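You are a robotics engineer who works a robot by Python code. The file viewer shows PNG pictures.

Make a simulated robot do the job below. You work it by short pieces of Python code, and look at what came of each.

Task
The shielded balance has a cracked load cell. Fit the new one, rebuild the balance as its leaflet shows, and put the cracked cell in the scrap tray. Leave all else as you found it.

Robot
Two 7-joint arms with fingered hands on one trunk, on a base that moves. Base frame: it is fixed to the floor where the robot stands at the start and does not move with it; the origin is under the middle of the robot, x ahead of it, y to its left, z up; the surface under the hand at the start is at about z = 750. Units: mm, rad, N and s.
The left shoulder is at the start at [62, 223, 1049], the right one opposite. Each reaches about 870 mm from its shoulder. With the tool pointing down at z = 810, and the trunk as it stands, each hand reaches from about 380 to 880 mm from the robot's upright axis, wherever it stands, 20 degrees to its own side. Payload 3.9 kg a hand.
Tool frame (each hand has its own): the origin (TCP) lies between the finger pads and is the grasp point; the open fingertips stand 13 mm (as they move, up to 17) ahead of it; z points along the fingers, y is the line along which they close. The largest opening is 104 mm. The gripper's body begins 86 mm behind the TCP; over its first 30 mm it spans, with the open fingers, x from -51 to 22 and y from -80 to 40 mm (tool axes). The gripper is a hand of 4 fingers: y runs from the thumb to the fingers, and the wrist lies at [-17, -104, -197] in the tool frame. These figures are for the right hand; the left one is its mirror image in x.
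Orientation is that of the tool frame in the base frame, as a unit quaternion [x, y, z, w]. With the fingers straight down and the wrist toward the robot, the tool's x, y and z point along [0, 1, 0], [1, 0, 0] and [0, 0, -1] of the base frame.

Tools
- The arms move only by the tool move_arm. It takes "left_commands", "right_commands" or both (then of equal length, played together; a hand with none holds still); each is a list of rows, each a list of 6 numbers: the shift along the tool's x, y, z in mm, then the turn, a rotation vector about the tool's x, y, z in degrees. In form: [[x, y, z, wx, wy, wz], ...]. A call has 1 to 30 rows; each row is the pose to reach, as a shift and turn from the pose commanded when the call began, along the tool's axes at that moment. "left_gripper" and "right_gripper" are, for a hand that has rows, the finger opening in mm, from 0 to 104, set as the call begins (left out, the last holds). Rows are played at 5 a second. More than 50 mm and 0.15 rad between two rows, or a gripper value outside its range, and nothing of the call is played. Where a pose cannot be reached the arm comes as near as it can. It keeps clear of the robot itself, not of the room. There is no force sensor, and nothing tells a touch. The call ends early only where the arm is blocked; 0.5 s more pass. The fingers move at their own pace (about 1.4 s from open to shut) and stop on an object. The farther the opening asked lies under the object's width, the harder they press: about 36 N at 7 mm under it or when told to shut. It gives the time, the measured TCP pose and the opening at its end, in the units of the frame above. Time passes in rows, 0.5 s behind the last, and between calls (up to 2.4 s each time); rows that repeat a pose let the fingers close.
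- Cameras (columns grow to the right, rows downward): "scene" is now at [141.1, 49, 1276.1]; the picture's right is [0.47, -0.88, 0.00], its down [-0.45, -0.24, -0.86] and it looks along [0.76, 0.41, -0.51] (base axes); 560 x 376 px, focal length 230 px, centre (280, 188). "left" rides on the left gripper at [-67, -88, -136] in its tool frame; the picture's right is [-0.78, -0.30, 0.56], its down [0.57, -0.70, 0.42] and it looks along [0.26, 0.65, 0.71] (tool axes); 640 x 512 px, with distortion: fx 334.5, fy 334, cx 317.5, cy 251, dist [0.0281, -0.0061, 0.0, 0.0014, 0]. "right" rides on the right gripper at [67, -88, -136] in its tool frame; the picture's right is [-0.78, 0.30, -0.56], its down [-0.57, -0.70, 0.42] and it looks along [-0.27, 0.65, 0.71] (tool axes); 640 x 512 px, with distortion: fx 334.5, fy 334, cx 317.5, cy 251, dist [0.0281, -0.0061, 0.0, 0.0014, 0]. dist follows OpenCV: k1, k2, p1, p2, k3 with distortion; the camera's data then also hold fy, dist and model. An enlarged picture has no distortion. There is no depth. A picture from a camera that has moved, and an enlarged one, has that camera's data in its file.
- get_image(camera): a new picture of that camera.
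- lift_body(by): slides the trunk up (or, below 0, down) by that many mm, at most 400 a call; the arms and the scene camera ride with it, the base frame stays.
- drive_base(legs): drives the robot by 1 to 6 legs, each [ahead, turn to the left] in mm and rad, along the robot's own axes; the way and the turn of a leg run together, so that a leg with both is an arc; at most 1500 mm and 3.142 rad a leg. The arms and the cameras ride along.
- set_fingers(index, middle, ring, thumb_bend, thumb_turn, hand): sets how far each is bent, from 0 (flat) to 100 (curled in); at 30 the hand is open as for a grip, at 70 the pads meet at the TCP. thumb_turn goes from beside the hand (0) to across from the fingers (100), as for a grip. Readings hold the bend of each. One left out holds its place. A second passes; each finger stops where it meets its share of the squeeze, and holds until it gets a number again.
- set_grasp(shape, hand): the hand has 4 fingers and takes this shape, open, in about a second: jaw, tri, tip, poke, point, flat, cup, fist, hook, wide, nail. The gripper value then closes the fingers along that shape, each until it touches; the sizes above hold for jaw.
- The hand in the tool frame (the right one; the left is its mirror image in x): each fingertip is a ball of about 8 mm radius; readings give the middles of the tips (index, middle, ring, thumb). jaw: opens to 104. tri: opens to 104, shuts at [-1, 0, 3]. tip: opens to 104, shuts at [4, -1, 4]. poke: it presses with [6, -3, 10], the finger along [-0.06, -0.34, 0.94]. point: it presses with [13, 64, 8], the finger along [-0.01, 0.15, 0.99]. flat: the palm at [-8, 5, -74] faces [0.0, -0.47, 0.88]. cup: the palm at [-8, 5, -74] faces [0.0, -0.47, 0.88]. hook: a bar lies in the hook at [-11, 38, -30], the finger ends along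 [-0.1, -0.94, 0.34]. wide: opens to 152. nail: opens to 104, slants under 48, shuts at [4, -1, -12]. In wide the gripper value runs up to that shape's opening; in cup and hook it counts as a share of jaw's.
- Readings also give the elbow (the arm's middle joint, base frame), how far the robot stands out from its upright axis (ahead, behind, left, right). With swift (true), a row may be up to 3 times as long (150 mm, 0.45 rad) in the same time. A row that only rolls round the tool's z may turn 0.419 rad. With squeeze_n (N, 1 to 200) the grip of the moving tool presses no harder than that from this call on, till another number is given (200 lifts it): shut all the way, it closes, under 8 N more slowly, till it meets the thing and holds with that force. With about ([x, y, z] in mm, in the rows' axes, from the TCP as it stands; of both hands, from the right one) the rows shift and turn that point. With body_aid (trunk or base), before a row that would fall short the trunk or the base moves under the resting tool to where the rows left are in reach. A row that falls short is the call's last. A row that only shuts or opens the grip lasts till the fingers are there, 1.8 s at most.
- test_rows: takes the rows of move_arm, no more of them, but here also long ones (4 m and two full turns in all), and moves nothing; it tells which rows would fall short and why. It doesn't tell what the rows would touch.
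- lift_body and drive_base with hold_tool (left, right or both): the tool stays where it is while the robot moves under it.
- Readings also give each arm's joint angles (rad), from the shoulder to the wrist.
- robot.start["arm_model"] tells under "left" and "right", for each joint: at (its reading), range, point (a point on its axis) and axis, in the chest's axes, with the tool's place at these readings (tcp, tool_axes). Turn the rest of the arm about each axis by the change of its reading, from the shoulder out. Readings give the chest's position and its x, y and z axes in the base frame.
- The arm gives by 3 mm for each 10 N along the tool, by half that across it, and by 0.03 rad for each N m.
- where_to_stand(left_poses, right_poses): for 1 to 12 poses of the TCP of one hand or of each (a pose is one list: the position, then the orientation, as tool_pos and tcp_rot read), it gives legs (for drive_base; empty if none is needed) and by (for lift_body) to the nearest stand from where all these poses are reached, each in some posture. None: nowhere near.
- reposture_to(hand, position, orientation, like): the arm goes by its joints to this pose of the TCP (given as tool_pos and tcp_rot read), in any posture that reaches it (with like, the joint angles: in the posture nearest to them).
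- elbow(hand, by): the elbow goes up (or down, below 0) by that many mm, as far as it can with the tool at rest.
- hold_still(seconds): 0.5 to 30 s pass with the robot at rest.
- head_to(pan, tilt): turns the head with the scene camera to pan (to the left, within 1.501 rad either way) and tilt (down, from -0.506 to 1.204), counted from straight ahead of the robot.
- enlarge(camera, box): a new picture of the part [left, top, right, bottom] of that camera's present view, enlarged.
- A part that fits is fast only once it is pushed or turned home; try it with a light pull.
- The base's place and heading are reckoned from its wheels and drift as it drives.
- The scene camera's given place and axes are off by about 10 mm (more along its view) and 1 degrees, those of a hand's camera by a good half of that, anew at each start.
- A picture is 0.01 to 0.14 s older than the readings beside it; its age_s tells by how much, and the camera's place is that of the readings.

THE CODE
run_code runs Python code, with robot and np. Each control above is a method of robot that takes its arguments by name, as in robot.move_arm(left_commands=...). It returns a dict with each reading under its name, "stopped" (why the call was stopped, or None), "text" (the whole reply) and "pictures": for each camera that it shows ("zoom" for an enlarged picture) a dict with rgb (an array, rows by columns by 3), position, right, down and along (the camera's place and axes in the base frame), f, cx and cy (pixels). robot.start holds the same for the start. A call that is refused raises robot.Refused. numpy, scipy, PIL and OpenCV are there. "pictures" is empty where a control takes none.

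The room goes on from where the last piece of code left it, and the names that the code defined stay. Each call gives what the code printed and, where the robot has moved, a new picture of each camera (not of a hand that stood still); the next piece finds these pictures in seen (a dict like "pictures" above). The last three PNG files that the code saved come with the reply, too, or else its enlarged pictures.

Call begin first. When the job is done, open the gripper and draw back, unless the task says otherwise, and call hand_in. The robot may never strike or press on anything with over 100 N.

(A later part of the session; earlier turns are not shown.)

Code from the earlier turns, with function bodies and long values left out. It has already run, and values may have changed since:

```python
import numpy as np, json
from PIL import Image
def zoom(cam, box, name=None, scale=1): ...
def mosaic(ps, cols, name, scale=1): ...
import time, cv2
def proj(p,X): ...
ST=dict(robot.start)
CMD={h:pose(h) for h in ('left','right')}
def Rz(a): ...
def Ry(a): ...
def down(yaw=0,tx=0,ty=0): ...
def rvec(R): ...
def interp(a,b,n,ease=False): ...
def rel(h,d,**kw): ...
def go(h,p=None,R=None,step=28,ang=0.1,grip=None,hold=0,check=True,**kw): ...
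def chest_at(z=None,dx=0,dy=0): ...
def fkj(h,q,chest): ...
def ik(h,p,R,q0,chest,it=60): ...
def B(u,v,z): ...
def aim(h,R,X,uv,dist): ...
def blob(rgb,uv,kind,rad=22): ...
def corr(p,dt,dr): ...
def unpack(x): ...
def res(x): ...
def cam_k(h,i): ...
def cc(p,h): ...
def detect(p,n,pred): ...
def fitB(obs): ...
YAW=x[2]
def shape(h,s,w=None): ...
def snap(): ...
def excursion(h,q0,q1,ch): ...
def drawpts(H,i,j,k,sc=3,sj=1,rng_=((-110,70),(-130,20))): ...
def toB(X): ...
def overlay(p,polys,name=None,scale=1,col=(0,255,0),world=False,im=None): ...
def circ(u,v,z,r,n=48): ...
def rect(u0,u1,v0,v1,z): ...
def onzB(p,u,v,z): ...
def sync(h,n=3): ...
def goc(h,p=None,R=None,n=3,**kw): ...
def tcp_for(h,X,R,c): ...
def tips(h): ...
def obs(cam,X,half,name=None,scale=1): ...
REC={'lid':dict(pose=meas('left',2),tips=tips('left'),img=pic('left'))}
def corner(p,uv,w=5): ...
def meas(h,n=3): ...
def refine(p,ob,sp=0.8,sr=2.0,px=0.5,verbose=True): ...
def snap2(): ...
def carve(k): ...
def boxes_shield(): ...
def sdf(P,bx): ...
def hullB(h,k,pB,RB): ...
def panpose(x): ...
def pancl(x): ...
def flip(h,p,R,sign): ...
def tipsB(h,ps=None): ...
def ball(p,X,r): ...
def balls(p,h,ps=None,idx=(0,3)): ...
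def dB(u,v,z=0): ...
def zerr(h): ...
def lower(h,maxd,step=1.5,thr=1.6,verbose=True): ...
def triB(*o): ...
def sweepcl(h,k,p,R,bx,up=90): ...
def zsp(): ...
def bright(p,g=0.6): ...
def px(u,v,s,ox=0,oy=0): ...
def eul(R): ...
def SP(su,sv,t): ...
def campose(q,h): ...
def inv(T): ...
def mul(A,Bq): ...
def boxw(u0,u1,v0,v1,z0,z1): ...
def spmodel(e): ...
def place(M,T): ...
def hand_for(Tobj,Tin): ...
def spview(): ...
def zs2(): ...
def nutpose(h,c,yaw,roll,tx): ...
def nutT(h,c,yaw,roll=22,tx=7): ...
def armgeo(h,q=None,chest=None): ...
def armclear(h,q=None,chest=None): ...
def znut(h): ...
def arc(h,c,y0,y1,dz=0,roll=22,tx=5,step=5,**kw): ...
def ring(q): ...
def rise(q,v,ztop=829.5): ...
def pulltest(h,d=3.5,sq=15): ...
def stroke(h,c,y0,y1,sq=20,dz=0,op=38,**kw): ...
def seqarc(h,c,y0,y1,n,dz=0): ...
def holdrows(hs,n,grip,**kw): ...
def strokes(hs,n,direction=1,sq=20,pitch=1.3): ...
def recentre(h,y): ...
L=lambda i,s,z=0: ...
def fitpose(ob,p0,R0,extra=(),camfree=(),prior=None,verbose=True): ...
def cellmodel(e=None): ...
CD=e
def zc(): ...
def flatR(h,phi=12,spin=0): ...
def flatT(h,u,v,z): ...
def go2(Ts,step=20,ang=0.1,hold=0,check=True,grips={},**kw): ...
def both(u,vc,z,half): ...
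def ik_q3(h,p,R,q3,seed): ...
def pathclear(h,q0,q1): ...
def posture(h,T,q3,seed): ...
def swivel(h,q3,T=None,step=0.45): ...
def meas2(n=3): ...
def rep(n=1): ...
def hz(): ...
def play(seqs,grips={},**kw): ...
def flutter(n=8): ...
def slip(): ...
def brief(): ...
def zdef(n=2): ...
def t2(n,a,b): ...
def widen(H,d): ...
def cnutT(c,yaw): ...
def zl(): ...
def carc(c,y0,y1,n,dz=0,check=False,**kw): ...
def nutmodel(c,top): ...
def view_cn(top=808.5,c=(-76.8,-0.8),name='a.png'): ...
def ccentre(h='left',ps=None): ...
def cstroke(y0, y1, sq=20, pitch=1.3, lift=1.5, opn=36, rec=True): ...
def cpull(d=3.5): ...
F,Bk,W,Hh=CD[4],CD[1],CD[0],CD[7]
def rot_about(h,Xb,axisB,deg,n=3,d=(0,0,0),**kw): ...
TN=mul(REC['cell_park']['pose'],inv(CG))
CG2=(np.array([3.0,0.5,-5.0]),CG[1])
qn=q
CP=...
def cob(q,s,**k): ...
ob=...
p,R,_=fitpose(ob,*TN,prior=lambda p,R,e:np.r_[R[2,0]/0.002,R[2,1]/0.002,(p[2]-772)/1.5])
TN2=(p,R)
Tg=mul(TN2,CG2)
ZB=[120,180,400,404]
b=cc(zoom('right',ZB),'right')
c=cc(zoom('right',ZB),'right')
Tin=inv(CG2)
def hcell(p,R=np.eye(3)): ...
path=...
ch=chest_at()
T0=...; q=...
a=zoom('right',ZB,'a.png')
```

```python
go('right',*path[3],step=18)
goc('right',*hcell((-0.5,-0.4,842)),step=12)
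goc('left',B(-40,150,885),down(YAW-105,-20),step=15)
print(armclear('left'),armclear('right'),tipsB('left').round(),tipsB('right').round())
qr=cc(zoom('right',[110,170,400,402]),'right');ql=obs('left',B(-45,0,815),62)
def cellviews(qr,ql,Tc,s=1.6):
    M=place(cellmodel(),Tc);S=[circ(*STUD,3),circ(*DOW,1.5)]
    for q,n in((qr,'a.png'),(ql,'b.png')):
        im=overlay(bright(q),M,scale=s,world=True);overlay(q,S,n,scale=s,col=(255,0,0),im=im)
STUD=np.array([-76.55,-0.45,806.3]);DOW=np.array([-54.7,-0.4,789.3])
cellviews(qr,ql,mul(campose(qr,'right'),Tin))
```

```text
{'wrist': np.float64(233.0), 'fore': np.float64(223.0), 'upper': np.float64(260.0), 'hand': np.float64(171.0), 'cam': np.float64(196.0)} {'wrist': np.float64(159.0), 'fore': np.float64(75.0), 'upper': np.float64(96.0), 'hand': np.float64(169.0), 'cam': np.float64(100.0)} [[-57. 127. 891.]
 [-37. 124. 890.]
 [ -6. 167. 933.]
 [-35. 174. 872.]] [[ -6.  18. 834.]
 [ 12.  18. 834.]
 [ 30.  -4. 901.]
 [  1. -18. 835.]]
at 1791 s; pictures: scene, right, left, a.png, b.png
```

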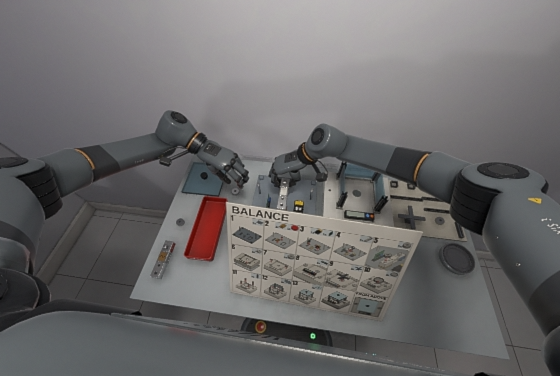

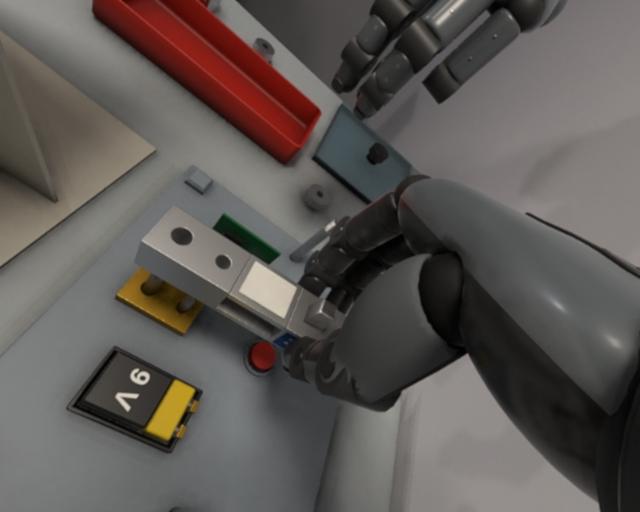

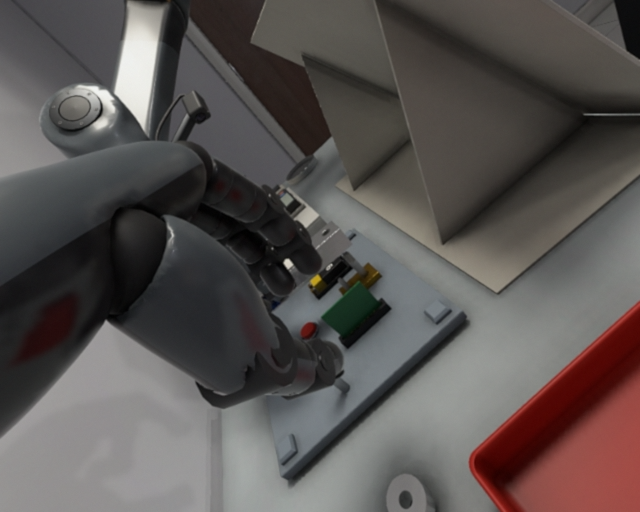

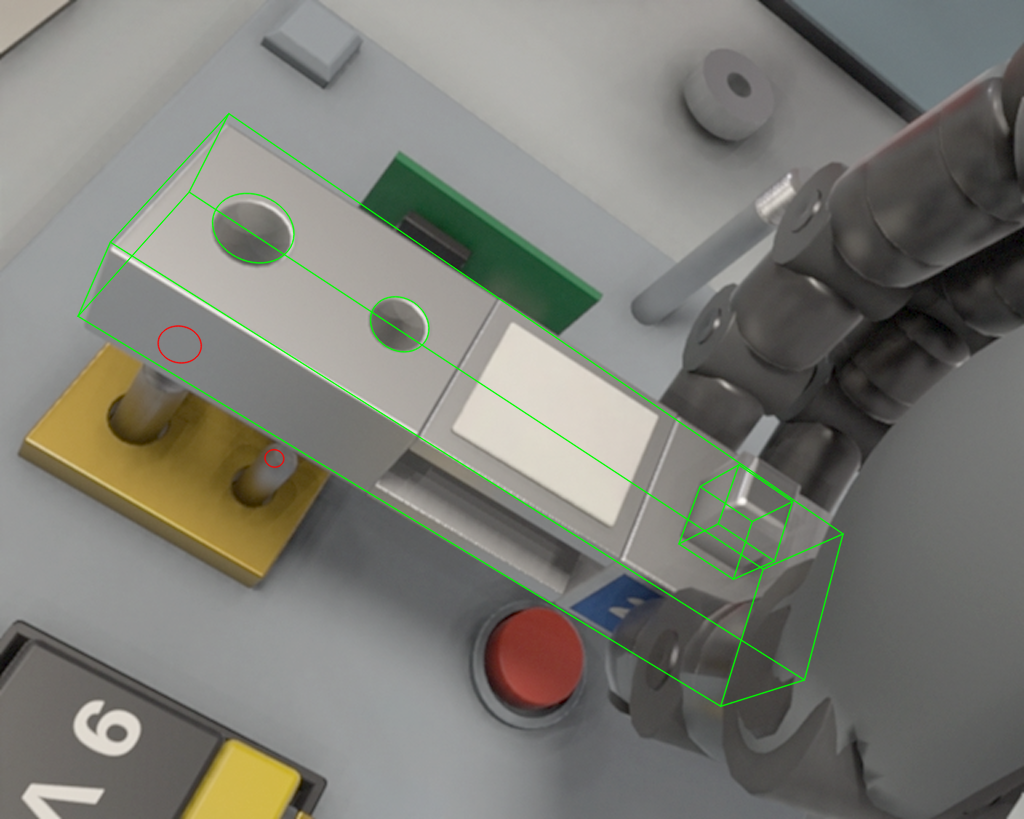

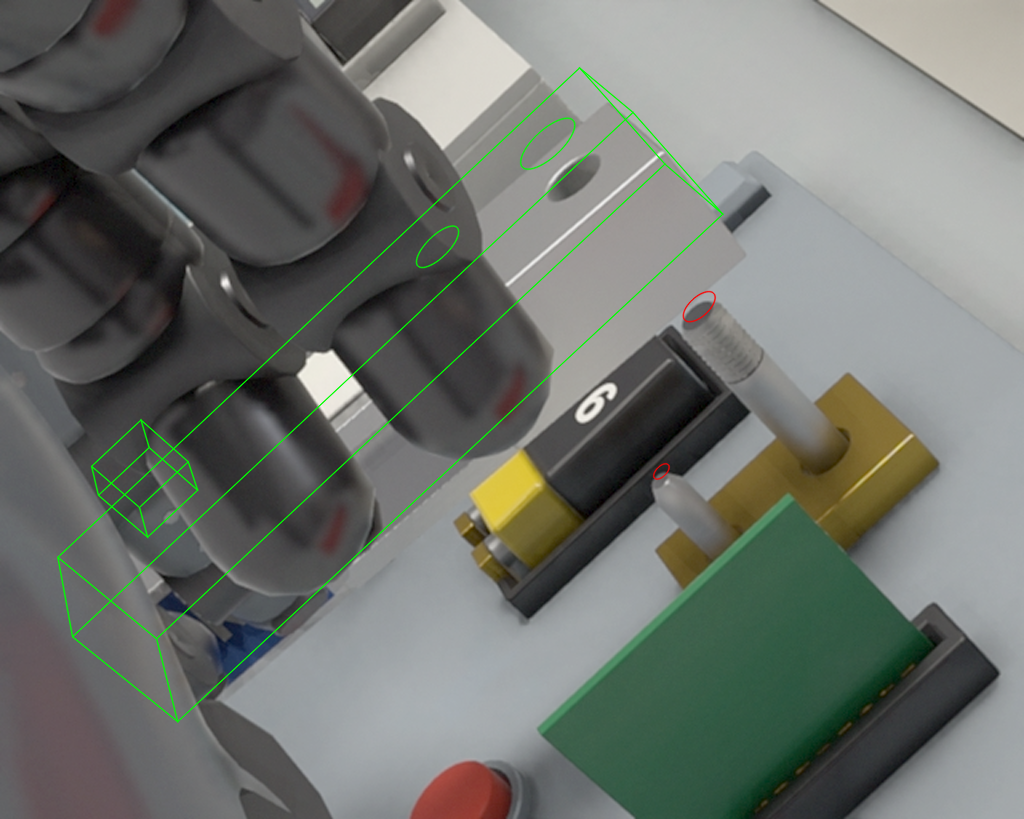

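```python
goc('left',B(25,150,900),down(YAW-103,-18),step=15)
qr=cc(zoom('right',[110,170,400,402]),'right');ql=obs('left',B(-45,0,812),62)
Image.fromarray(bright(qr)['rgb']).resize((1280,1024),Image.BICUBIC).save('a.png');Image.fromarray(bright(ql)['rgb']).resize((1280,1024),Image.BICUBIC).save('b.png')
```

```text
at 1794 s; pictures: scene, left, a.png, b.png
```

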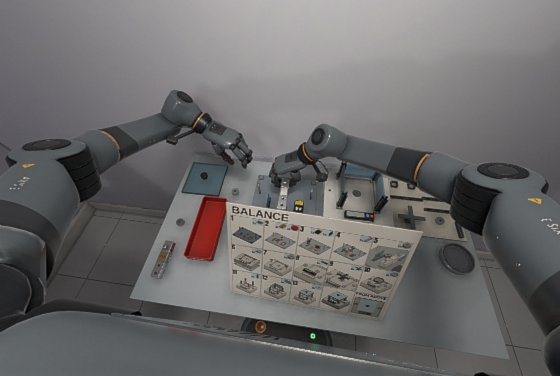

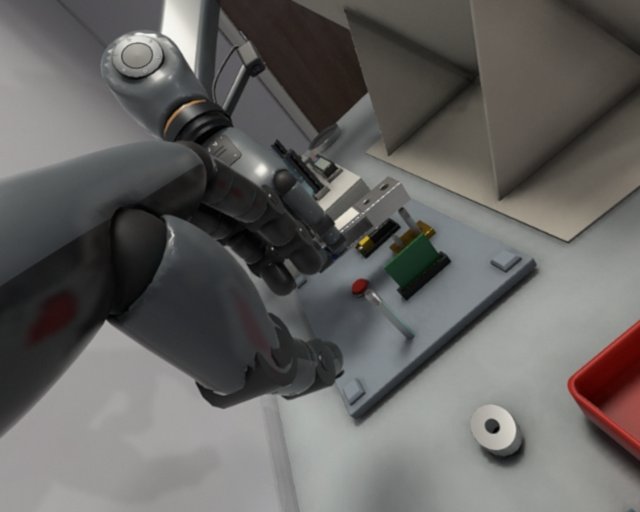

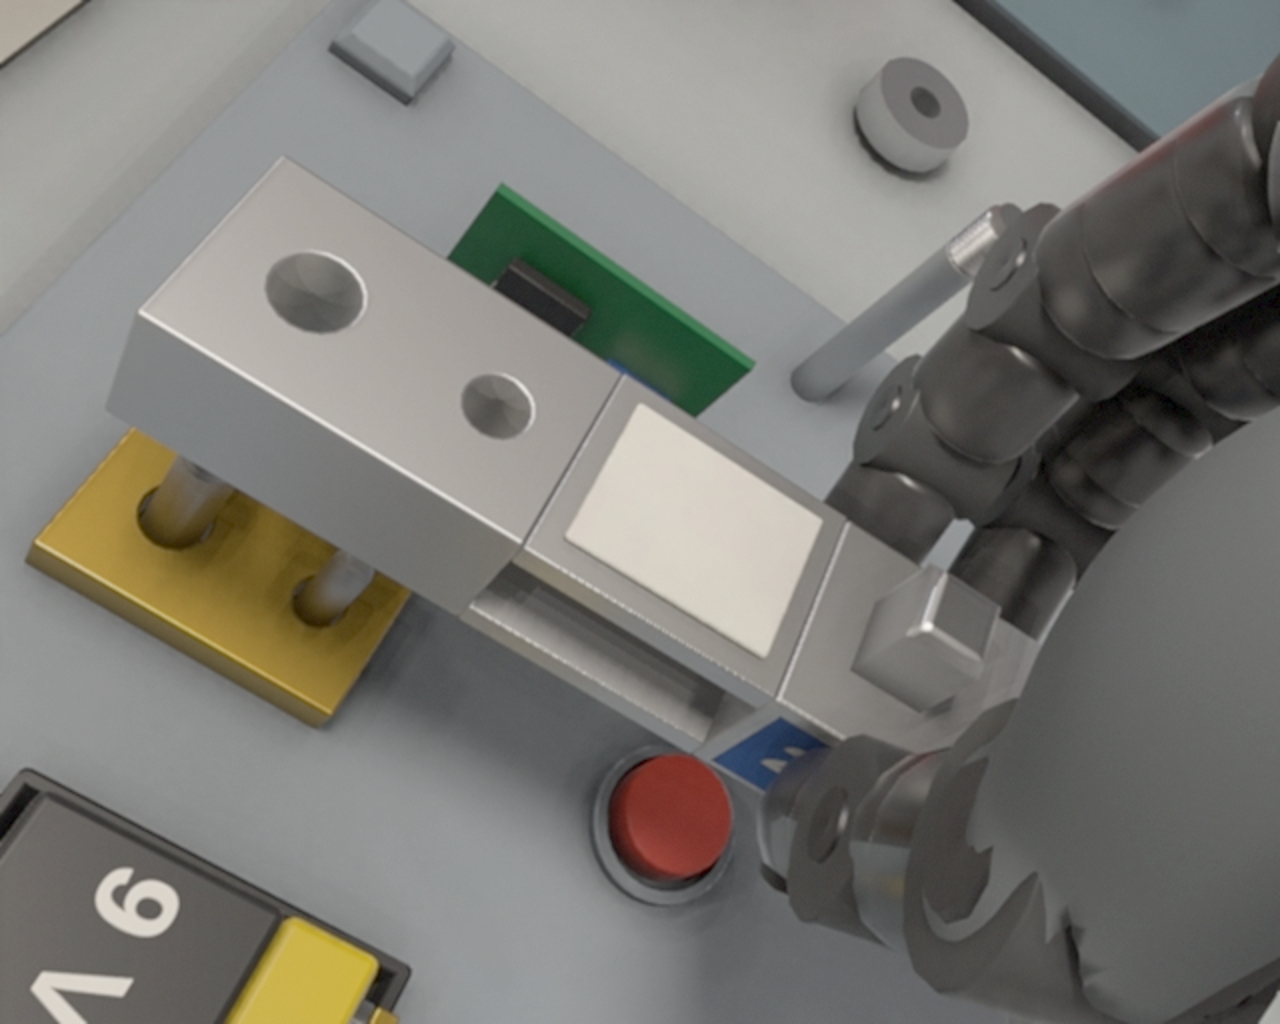

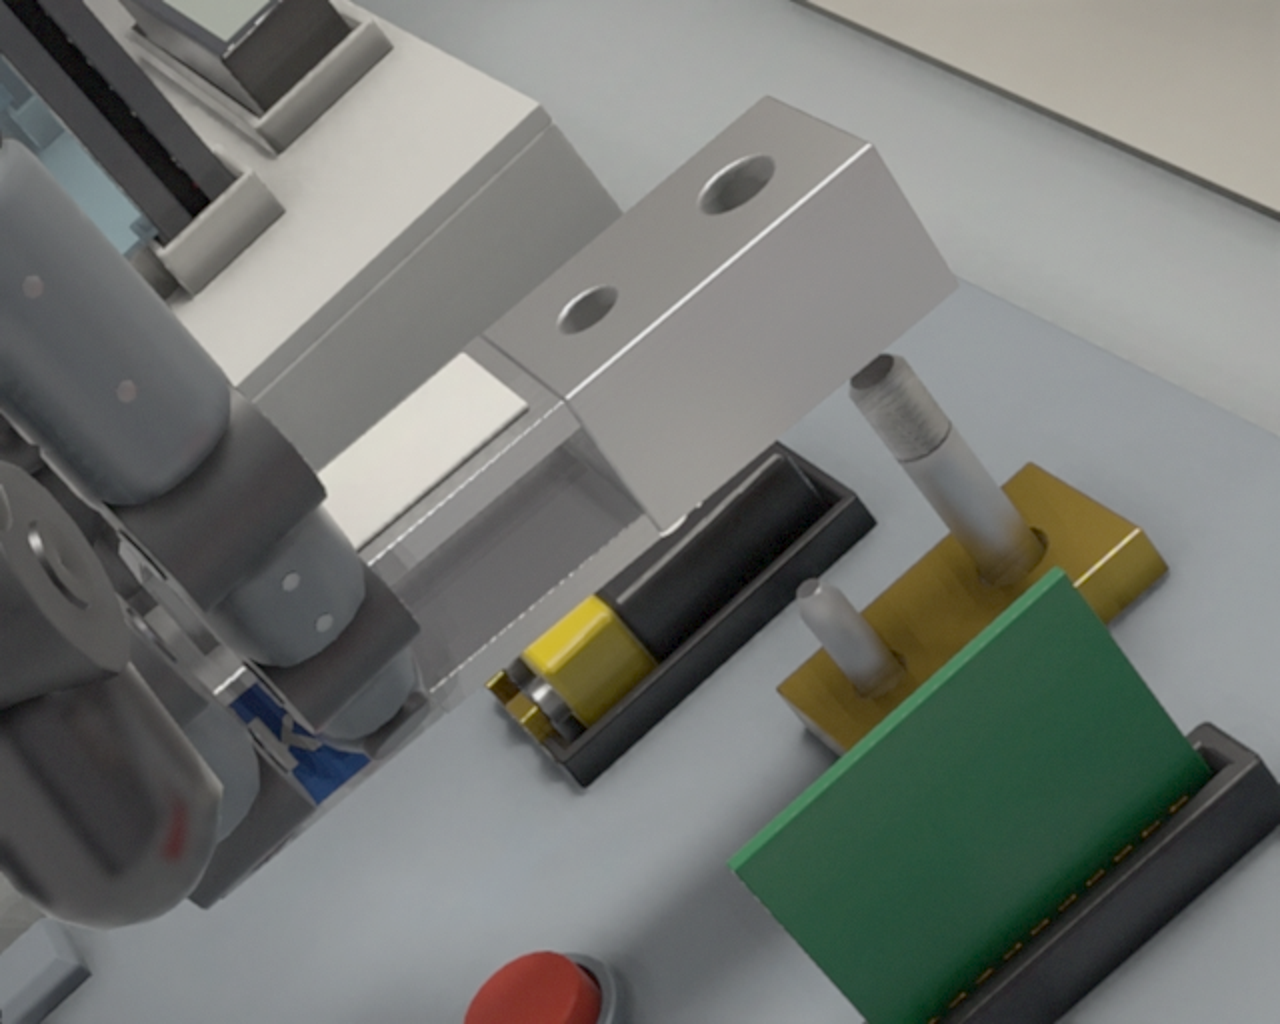

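```python
r0,l0=REC['studs_r'],REC['studs_l']
SPc={'F-':triB((r0,*px(197,326,1.6)),(l0,*px(715,231,1.6))),'B+':triB((r0,*px(535,446,1.6)),(l0,*px(540,568,1.6))),'F+':triB((r0,*px(291,236,1.6)),(l0,*px(851,387,1.6))),'B-':triB((r0,*px(451,543,1.6)),(l0,*px(420,406,1.6))),'pcbF':triB((r0,*px(657,53,1.6)),(l0,*px(924,708,1.6)))}
print(SPc);SPc={k:v[0] for k,v in SPc.items()};RED=np.array([6.7,0.25,771.06])
qr2=refine(qr,[(SPc['F-'],px(36,543,2)),(SPc['B-'],px(331,712,2)),(RED,px(677,815,2))])
ql2=refine(ql,[(STUD,px(873,372,2)),(DOW,px(809,590,2)),(SPc['F-'],px(1031,463,2)),(SPc['F+'],px(1141,528,2)),(SPc['B-'],px(778,688,2))])
ob=cob(qr2,2,Fp=(284,156),Fm=(141,313),Fmb=(107,409),H=(316,291),h=(498,405),fp=(623,375),fm=(521,543),bp=(848,521),bm=(779,698),fmb=(462,616))+cob(ql2,2,Fm=(768,96),Fp=(871,144),Fpb=(959,284),H=(736,184),h=(588,309),fp=(567,400),fm=(484,334),fpb=(663,531))
Tc0=mul(campose(qr,'right'),Tin)
p,R,_=fitpose(ob,*Tc0)
TcN=(p,R);print(toB(p),np.degrees(rvec(Rz(-YAW)@R)),'hole bottom',toB(p+R@[CD[6],0,-Hh]))
Th=campose(qr2,'right');print('hand',toB(Th[0]),toB(CMD['right'][0]),np.degrees(rvec(Th[1]@CMD['right'][1].T)))
Tin2=mul(inv(Th),TcN);print(Tin2[0],Tin[0],np.degrees(rvec(Tin[1].T@Tin2[1])))
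cellviews(qr2,ql2,TcN)
```

```text
{'F-': (array([-88.27, -12.55, 772.07]), [0.2, 0.2]), 'B+': (array([-45.49,  12.54, 771.78]), [0.7, 0.7]), 'F+': (array([-88.14,  12.52, 772.12]), [0.1, 0.1]), 'B-': (array([-45.13, -12.97, 772.07]), [0.1, 0.1]), 'pcbF': (array([-68.28,  51.86, 806.67]), [0.1, 0.1])}
refine [-0.48  0.45 -0.04  0.26 -1.14 -1.3 ] res 1.42
refine [-0.02 -0.43 -0.04  0.36 -1.05  0.71] res 1.18
res [0.5 0.4 0.8 0.9 0.7 0.4 1.4 0.6 1.5 1.3 0.8 0.3 0.8 1.2 0.7 0.8 0.7 0.1] extra []
[ -0.78  -0.1  841.71] [-0.58 -2.98 -0.34] hole bottom [-75.64   0.11 816.3 ]
hand [  2.1   -0.75 836.75] [  2.5   0.1 837. ] [ 0.18 -0.08 -0.04]
[ 2.87  0.67 -4.96] [ 3.  -0.5 -5. ] [-0.76 -2.88 -0.29]
at 1794 s; pictures: a.png, b.png
```

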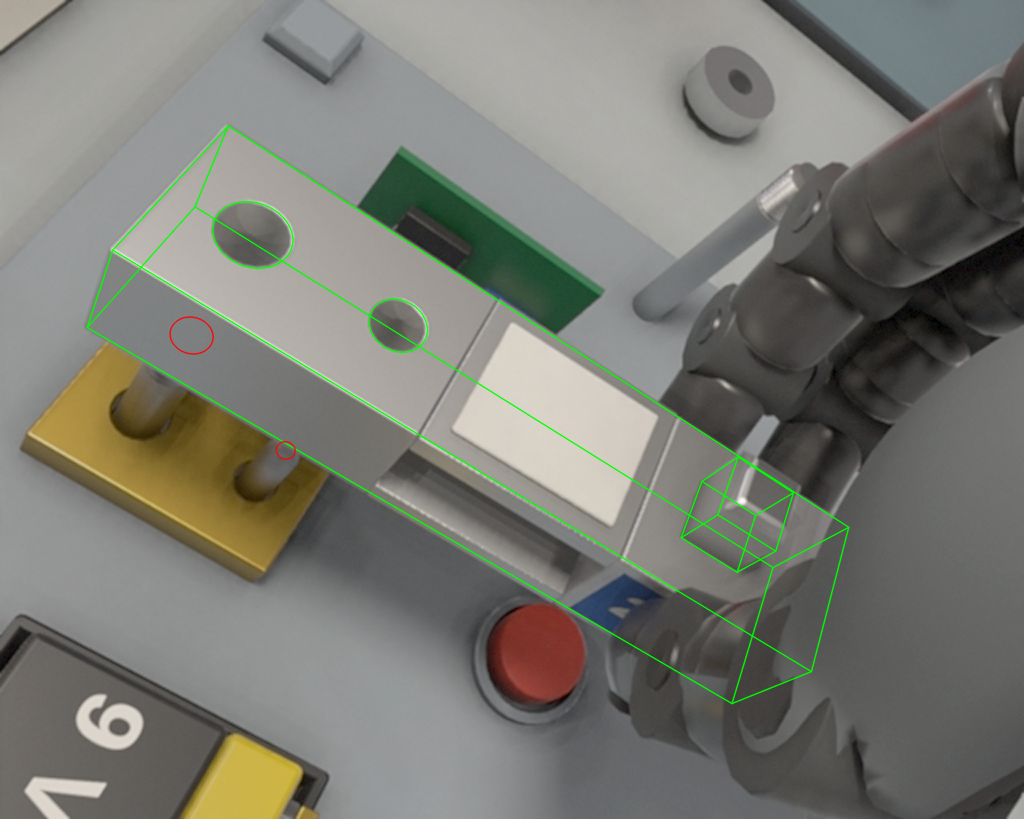

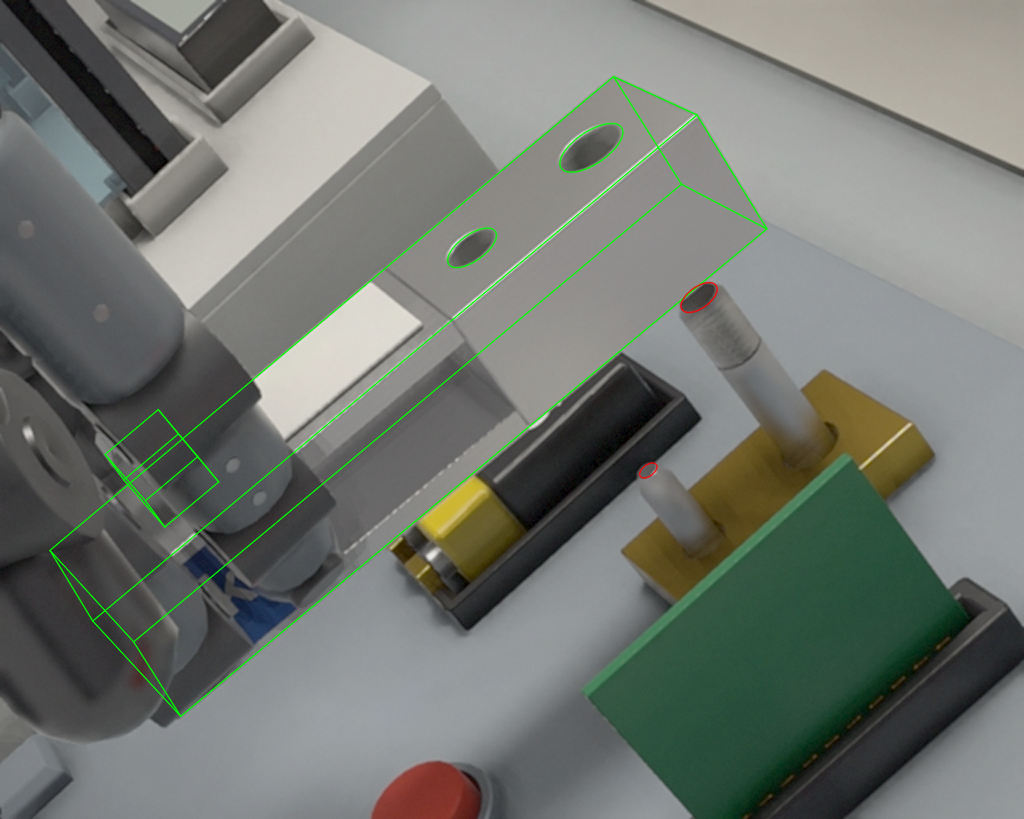

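```python
def gray(q): return cv2.GaussianBlur(cv2.cvtColor(bright(q)['rgb'],cv2.COLOR_RGB2GRAY).astype(np.float32),(0,0),0.8)
def track(qa,uva,qb,uvb,r=11,s=14):
    A,Bq=gray(qa),gray(qb);t=cv2.getRectSubPix(A,(2*r+1,2*r+1),tuple(map(float,uva)));c=np.round(uvb)
    w=cv2.getRectSubPix(Bq,(2*(r+s)+1,)*2,tuple(map(float,c)));m=cv2.matchTemplate(w,t,cv2.TM_CCOEFF_NORMED)
    _,sc,_,(x,y)=cv2.minMaxLoc(m);d=np.array([x,y],float)
    if 0<x<2*s and 0<y<2*s:
        d+=[(m[y,x-1]-m[y,x+1])/(2*(m[y,x-1]-2*m[y,x]+m[y,x+1])),(m[y-1,x]-m[y+1,x])/(2*(m[y-1,x]-2*m[y,x]+m[y+1,x]))]
    return c+d-s,sc
KR=dict(q=qr2,st=[(SPc['F-'],px(36,543,2)),(SPc['B-'],px(331,712,2)),(RED,px(677,815,2))],cell=[(X,uv) for q,X,uv in ob if q is qr2])
KL=dict(q=ql2,st=[(STUD,px(873,372,2)),(DOW,px(809,590,2)),(SPc['F-'],px(1031,463,2)),(SPc['F+'],px(1141,528,2)),(SPc['B-'],px(778,688,2))],cell=[(X,uv) for q,X,uv in ob if q is ql2])
for X in ((-72,57,772),(-68.3,51.9,806.7),(-22,51.9,806.7)): pass
KL['st']+= [(onzB(ql2,*px(1061,570,2),806.7),px(1061,570,2)),(onzB(ql2,*px(731,864,2),806.7),px(731,864,2))]
KR['st']+= [(onzB(qr2,*px(291,918,2),782),px(291,918,2)),(onzB(qr2,*px(753,366,2),806.7),px(753,366,2)),(onzB(qr2,*px(408,102,2),763),px(408,102,2))]
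def mcell(show=True,thr=0.85):
    global Tin2
    qr=cc(zoom('right',[110,170,400,402]),'right');ql=obs('left',B(-45,0,812),62);obx=[];Q=[]
    Tp=mul(campose(qr,'right'),Tin2)
    for q,K in((qr,KR),(ql,KL)):
        st=[]
        for X,uv in K['st']:
            pr=proj(q,B(*X))[0]
            if not(12<pr[0]<628 and 12<pr[1]<500): continue
            u,sc=track(K['q'],uv,q,pr)
            if sc>thr: st.append((X,u))
        q2=refine(q,st,verbose=False) if len(st)>=2 else q;Q.append(q2);n0=len(obx)
        for X,uv in K['cell']:
            u,sc=track(K['q'],uv,q2,uv if K is KR else proj(q2,Tp[0]+Tp[1]@np.array(X))[0],s=18)
            if sc>thr: obx.append((q2,X,u))
        print('static',len(st),'cell',len(obx)-n0,end='; ')
    p,R,_=fitpose(obx,*Tp);T=(p,R)
    print('cell',toB(p).round(2),'rot',np.degrees(rvec(Rz(-YAW)@R)).round(2),'hole bottom',toB(p+R@[CD[6],0,-Hh]).round(2))
    Tin2=mul(inv(campose(Q[0],'right')),T)
    if show: cellviews(Q[0],Q[1],T)
    return T
def celltarget(zb,yaw=0,pitch=0,du=0,dv=0):
    R=Rz(YAW+yaw)@Ry(pitch);return B(STUD[0]+du,STUD[1]+dv,zb)-R@np.array([CD[6],0,-Hh]),R
def movecell(Tact,Tt,**kw): return go('right',*mul(mul(Tt,inv(Tact)),CMD['right']),check=False,hold=1,**kw)
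movecell(TcN,celltarget(811),step=2,ang=0.015)
T=mcell()
```

```text
static 5 cell 10; static 6 cell 7; res [ 0.3  0.2  0.5  1.2  0.6 15.6  1.1  0.8  1.8  1.9  1.   1.5  1.6  0.9  0.7  0.8  0.7] extra []
cell [ -0.99   0.76 830.95] rot [ 0.02 -0.16  0.27] hole bottom [-77.01   0.41 809.26]
at 1796 s; pictures: scene, right, a.png, b.png
```

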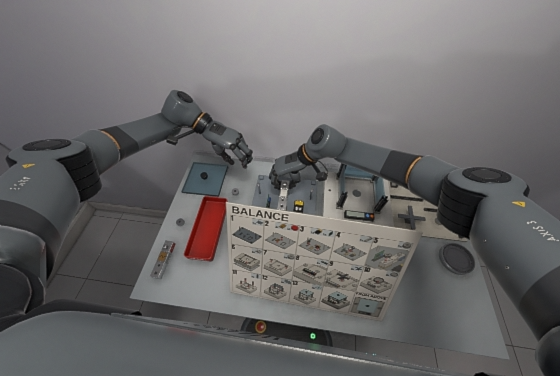

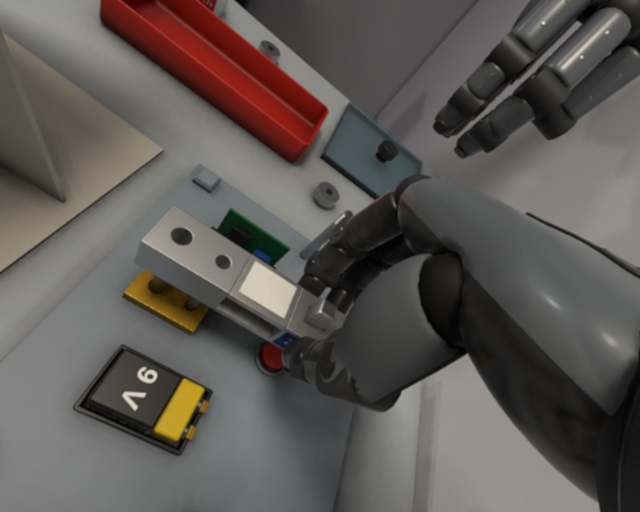

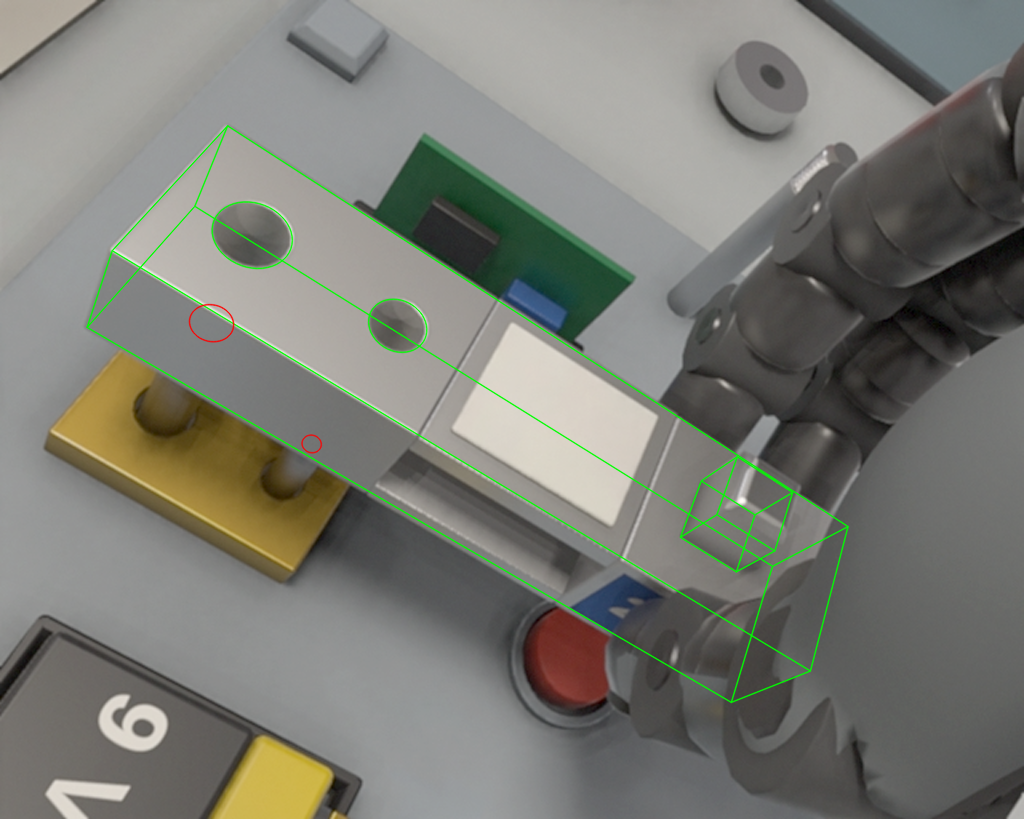

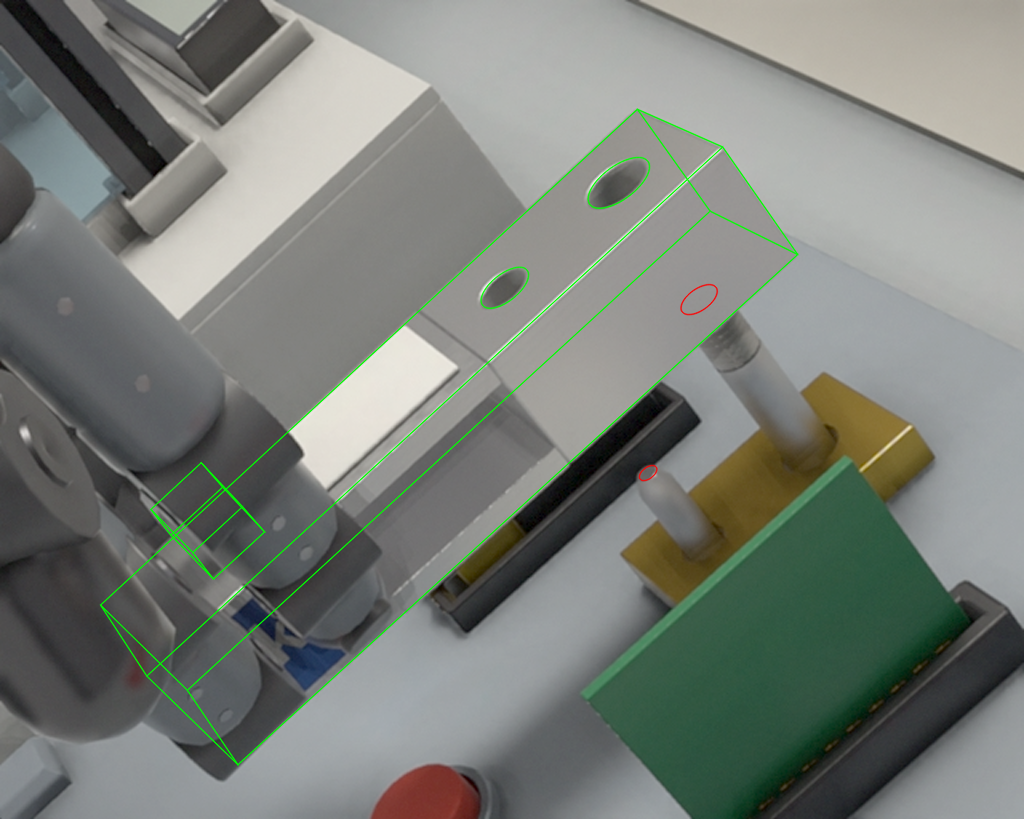

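```python
movecell(T,celltarget(808),step=2,ang=0.015);T=mcell(False)
movecell(T,celltarget(806),step=1,ang=0.015);T=mcell(False)
movecell(T,celltarget(802),step=1,ang=0.015);T=mcell()
print(zerr('right'),ST['right_width'])
```

```text
static 5 cell 10; static 6 cell 7; res [ 0.4  0.2  0.3  1.7  1.5 13.   2.   0.4  1.   2.9  1.3  1.4 14.3  1.5  0.8  1.3  1.1] extra []
cell [ -0.54  -0.75 829.  ] rot [-0.24  0.37  0.4 ] hole bottom [-76.76  -1.37 808.02]
static 5 cell 10; static 6 cell 6; res [0.7 0.2 0.8 1.4 1.5 0.4 1.7 0.2 1.1 1.3 0.6 0.1 2.4 0.4 1.4 1.3] extra []
cell [  0.67  -1.95 828.82] rot [-0.27 -0.41 -0.32] hole bottom [-75.26  -1.63 806.79]
static 5 cell 10; static 4 cell 7; res [ 0.6  0.2  0.6  3.2  1.3 13.8  2.1  0.1  1.3  3.2  1.1  1.   0.9  0.9  1.4  1.7  1.7] extra []
cell [ -1.11   0.69 822.7 ] rot [0.1  0.24 0.15] hole bottom [-77.28   0.53 801.55]
(array([-0.31, -0.35, -0.49]), array([-0.38, -0.64, -1.54])) 18.8
at 1798 s; pictures: scene, right, a.png, b.png
```

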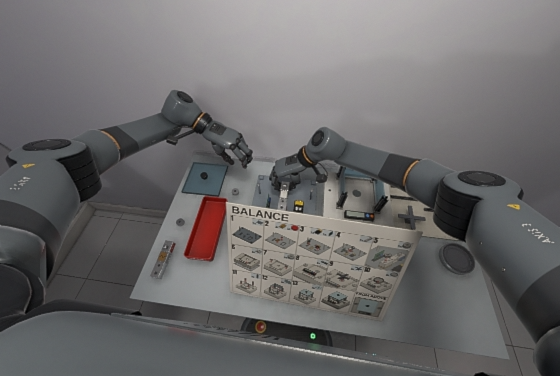

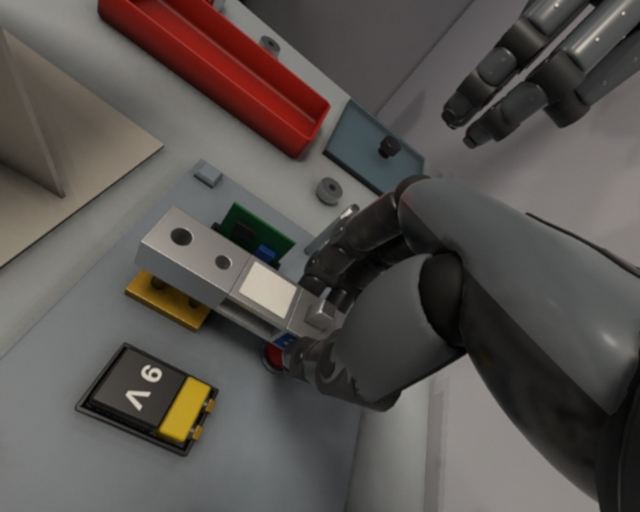

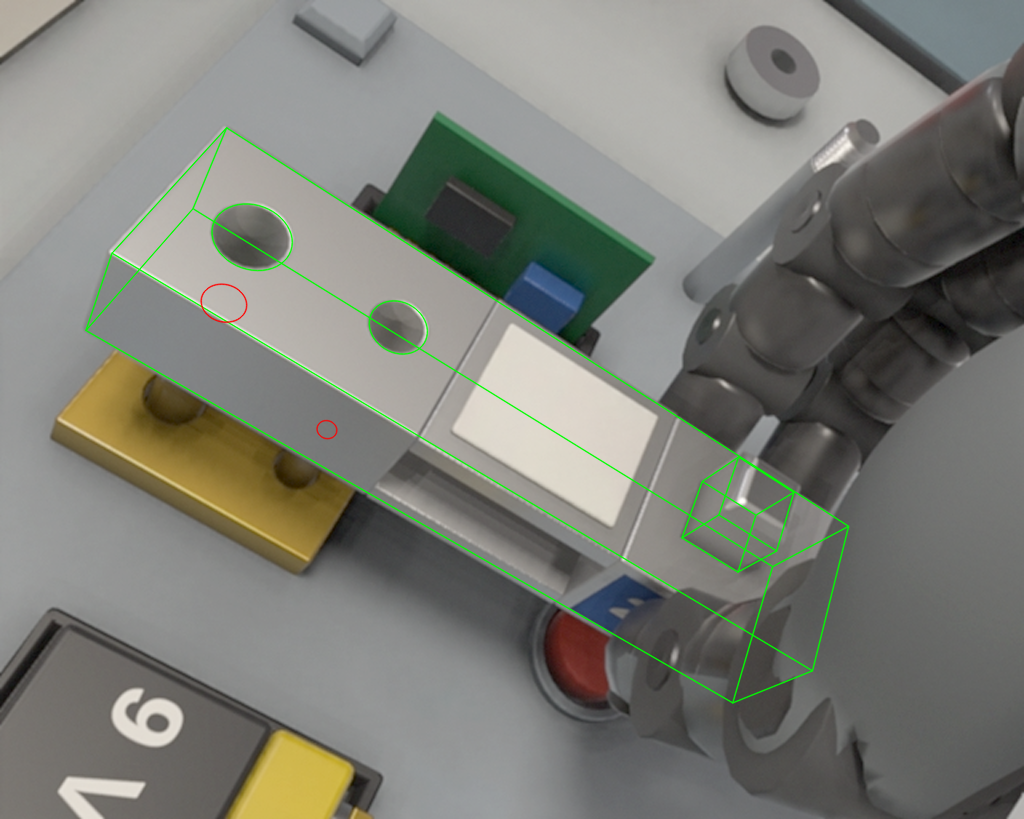

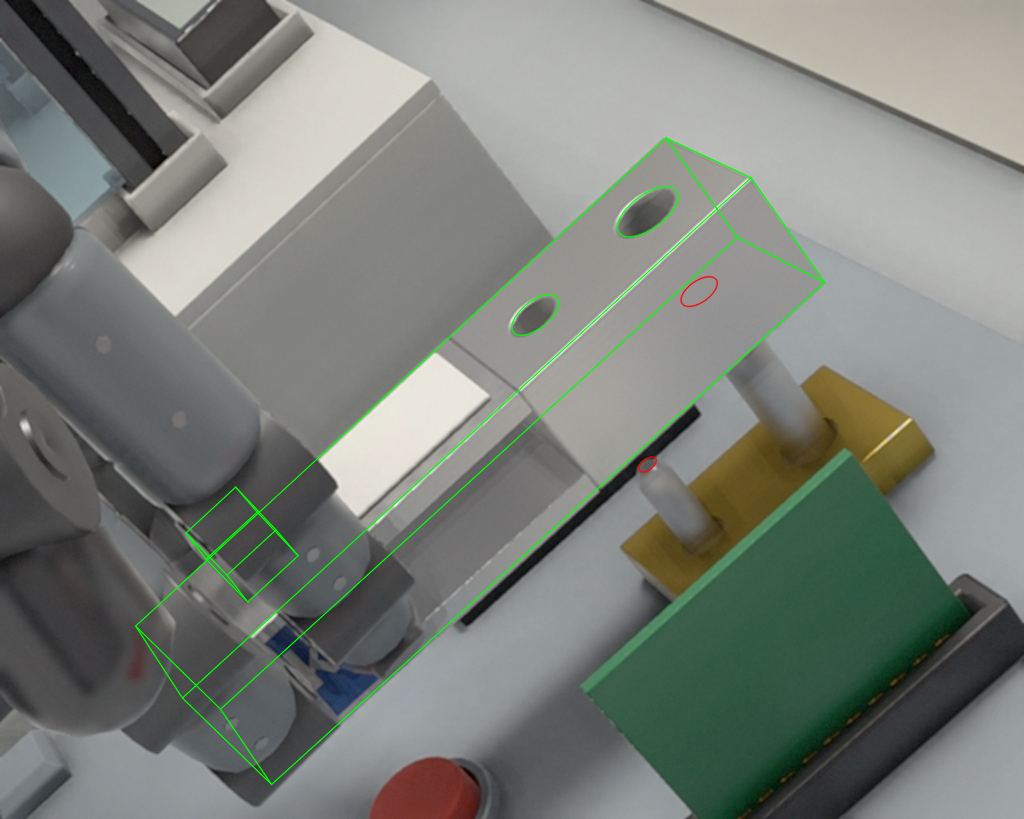

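```python
def halfmove(T,zb,g=0.5):
    Tt=celltarget(zb);hb=T[0]+T[1]@[CD[6],0,-Hh]
    Tm=interp(T,(Tt[0]+[0,0,hb[2]-zb],Tt[1]),int(round(1/g)))[0]
    return movecell(T,(Tm[0]+[0,0,zb-hb[2]],Tm[1]),step=1.2,ang=0.015)
for zb in (795,789,783,777):
    halfmove(T,zb);T=mcell(zb==777)
    rr=np.degrees(rvec(Rz(-YAW)@T[1]));hb=toB(T[0]+T[1]@[CD[6],0,-Hh])
    if abs(rr[1])>1.8 or hb[2]>zb+2.5: print('stop');mcell();break
print(zerr('right'),ST['right_width'])
```

```text
static 5 cell 10; static 4 cell 6; res [0.8 0.4 1.  3.8 0.5 0.5 2.3 0.2 1.2 2.2 1.2 0.4 0.1 1.  0.4 2.2] extra []
cell [ -0.58  -0.35 817.25] rot [-0.41 -0.03 -0.26] hole bottom [-76.65  -0.16 795.73]
static 6 cell 10; static 4 cell 4; res [ 0.2  1.2  2.5 16.6  0.4  0.2  2.   0.7  0.6  6.4  0.4  0.8  0.2  1.9] extra []
cell [ -1.07   0.84 810.81] rot [-0.28  0.13  0.56] hole bottom [-77.2   -0.01 789.5 ]
static 3 cell 10; static 3 cell 5; res [ 1.9  2.4 23.8 22.1  1.3 16.6  3.2  0.3  1.4  3.6  5.5  5.1  6.2  7.8 10.4] extra []
cell [  0.17   1.08 802.99] rot [1.03 0.47 0.91] hole bottom [-76.09   0.26 782.13]
static 2 cell 9; static 2 cell 4; res [ 1.5  0.3 16.4  0.1 18.8  1.4  0.8  1.5  5.9  1.3  1.7  0.5  2.4] extra []
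cell [ -0.56  -0.6  798.79] rot [ 1.27 -0.71 -0.65] hole bottom [-76.37   0.75 776.4 ]
(array([-0.58, -1.19, -0.49]), array([-0.59, -0.11, -1.02])) 18.5
at 1805 s; pictures: scene, right, a.png, b.png
```

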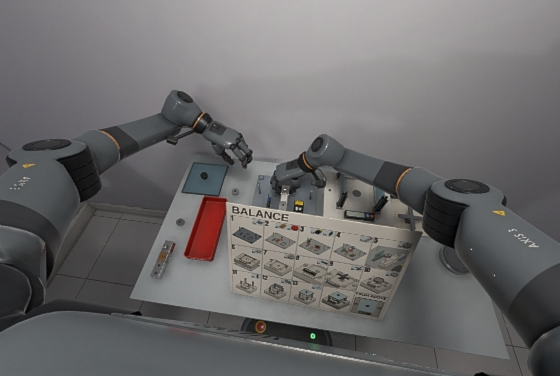

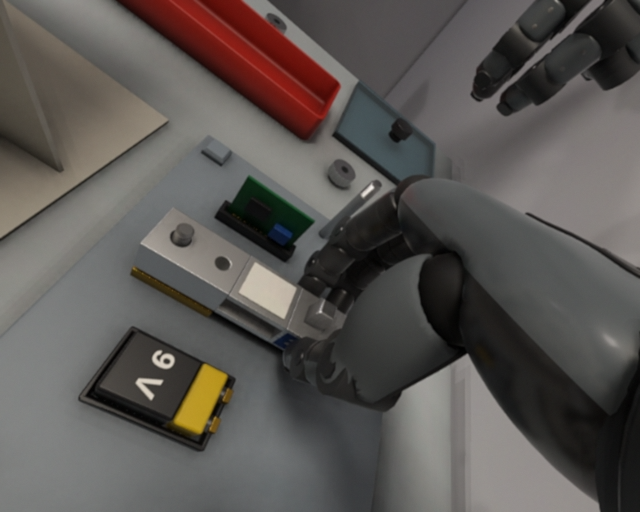

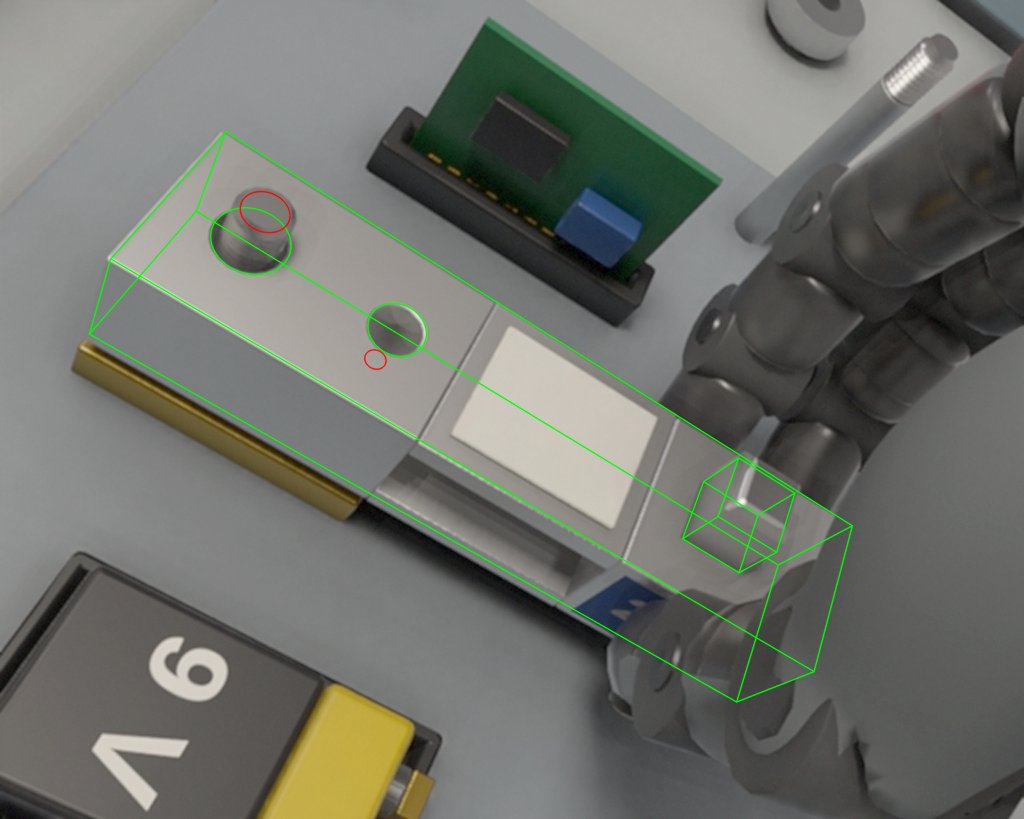

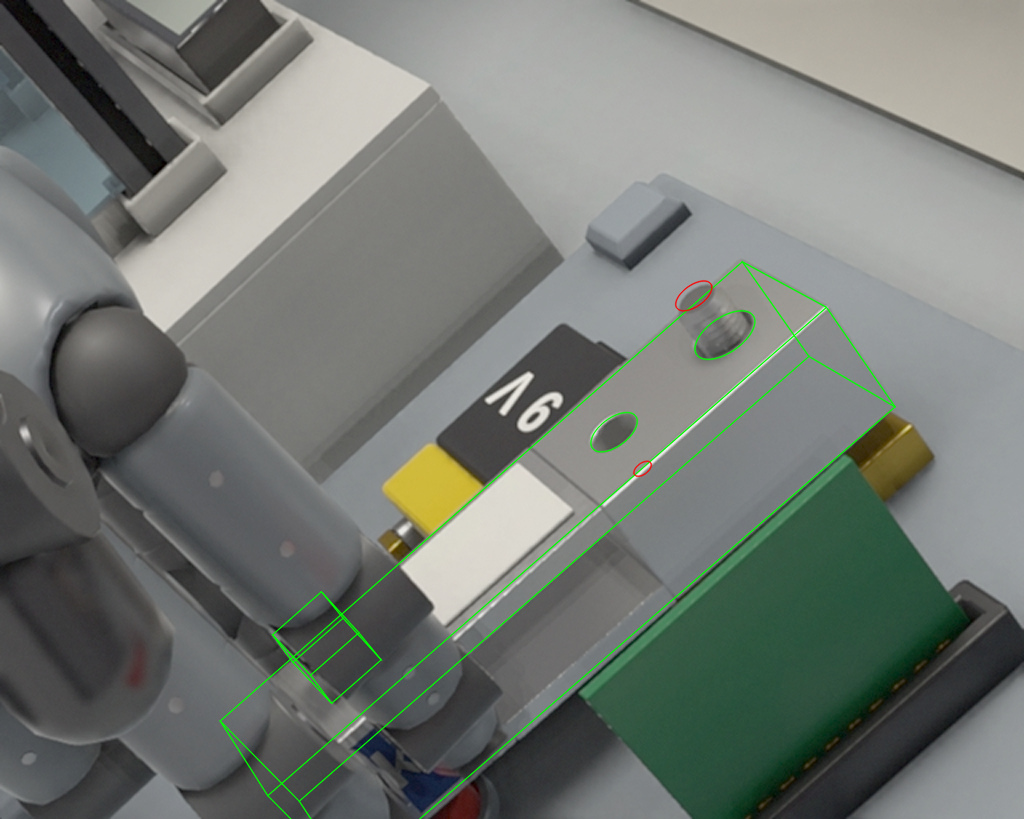

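```python
rel('right',(0,0,-2),step=1,check=False)
lower('right',5,step=1,thr=1.2)
qr=cc(zoom('right',[110,170,400,402]),'right');ql=obs('left',B(-45,0,795),62)
cellviews(qr,ql,(B(-0.5,-0.4,793.6),Rz(YAW)))
```

```text
lower [(791.9, -0.9), (790.9, -0.2), (789.9, 0.5), (788.9, 1.2), (787.9, 1.8)] xy err [0.32 0.41]
at 1808 s; pictures: scene, right, a.png, b.png
```

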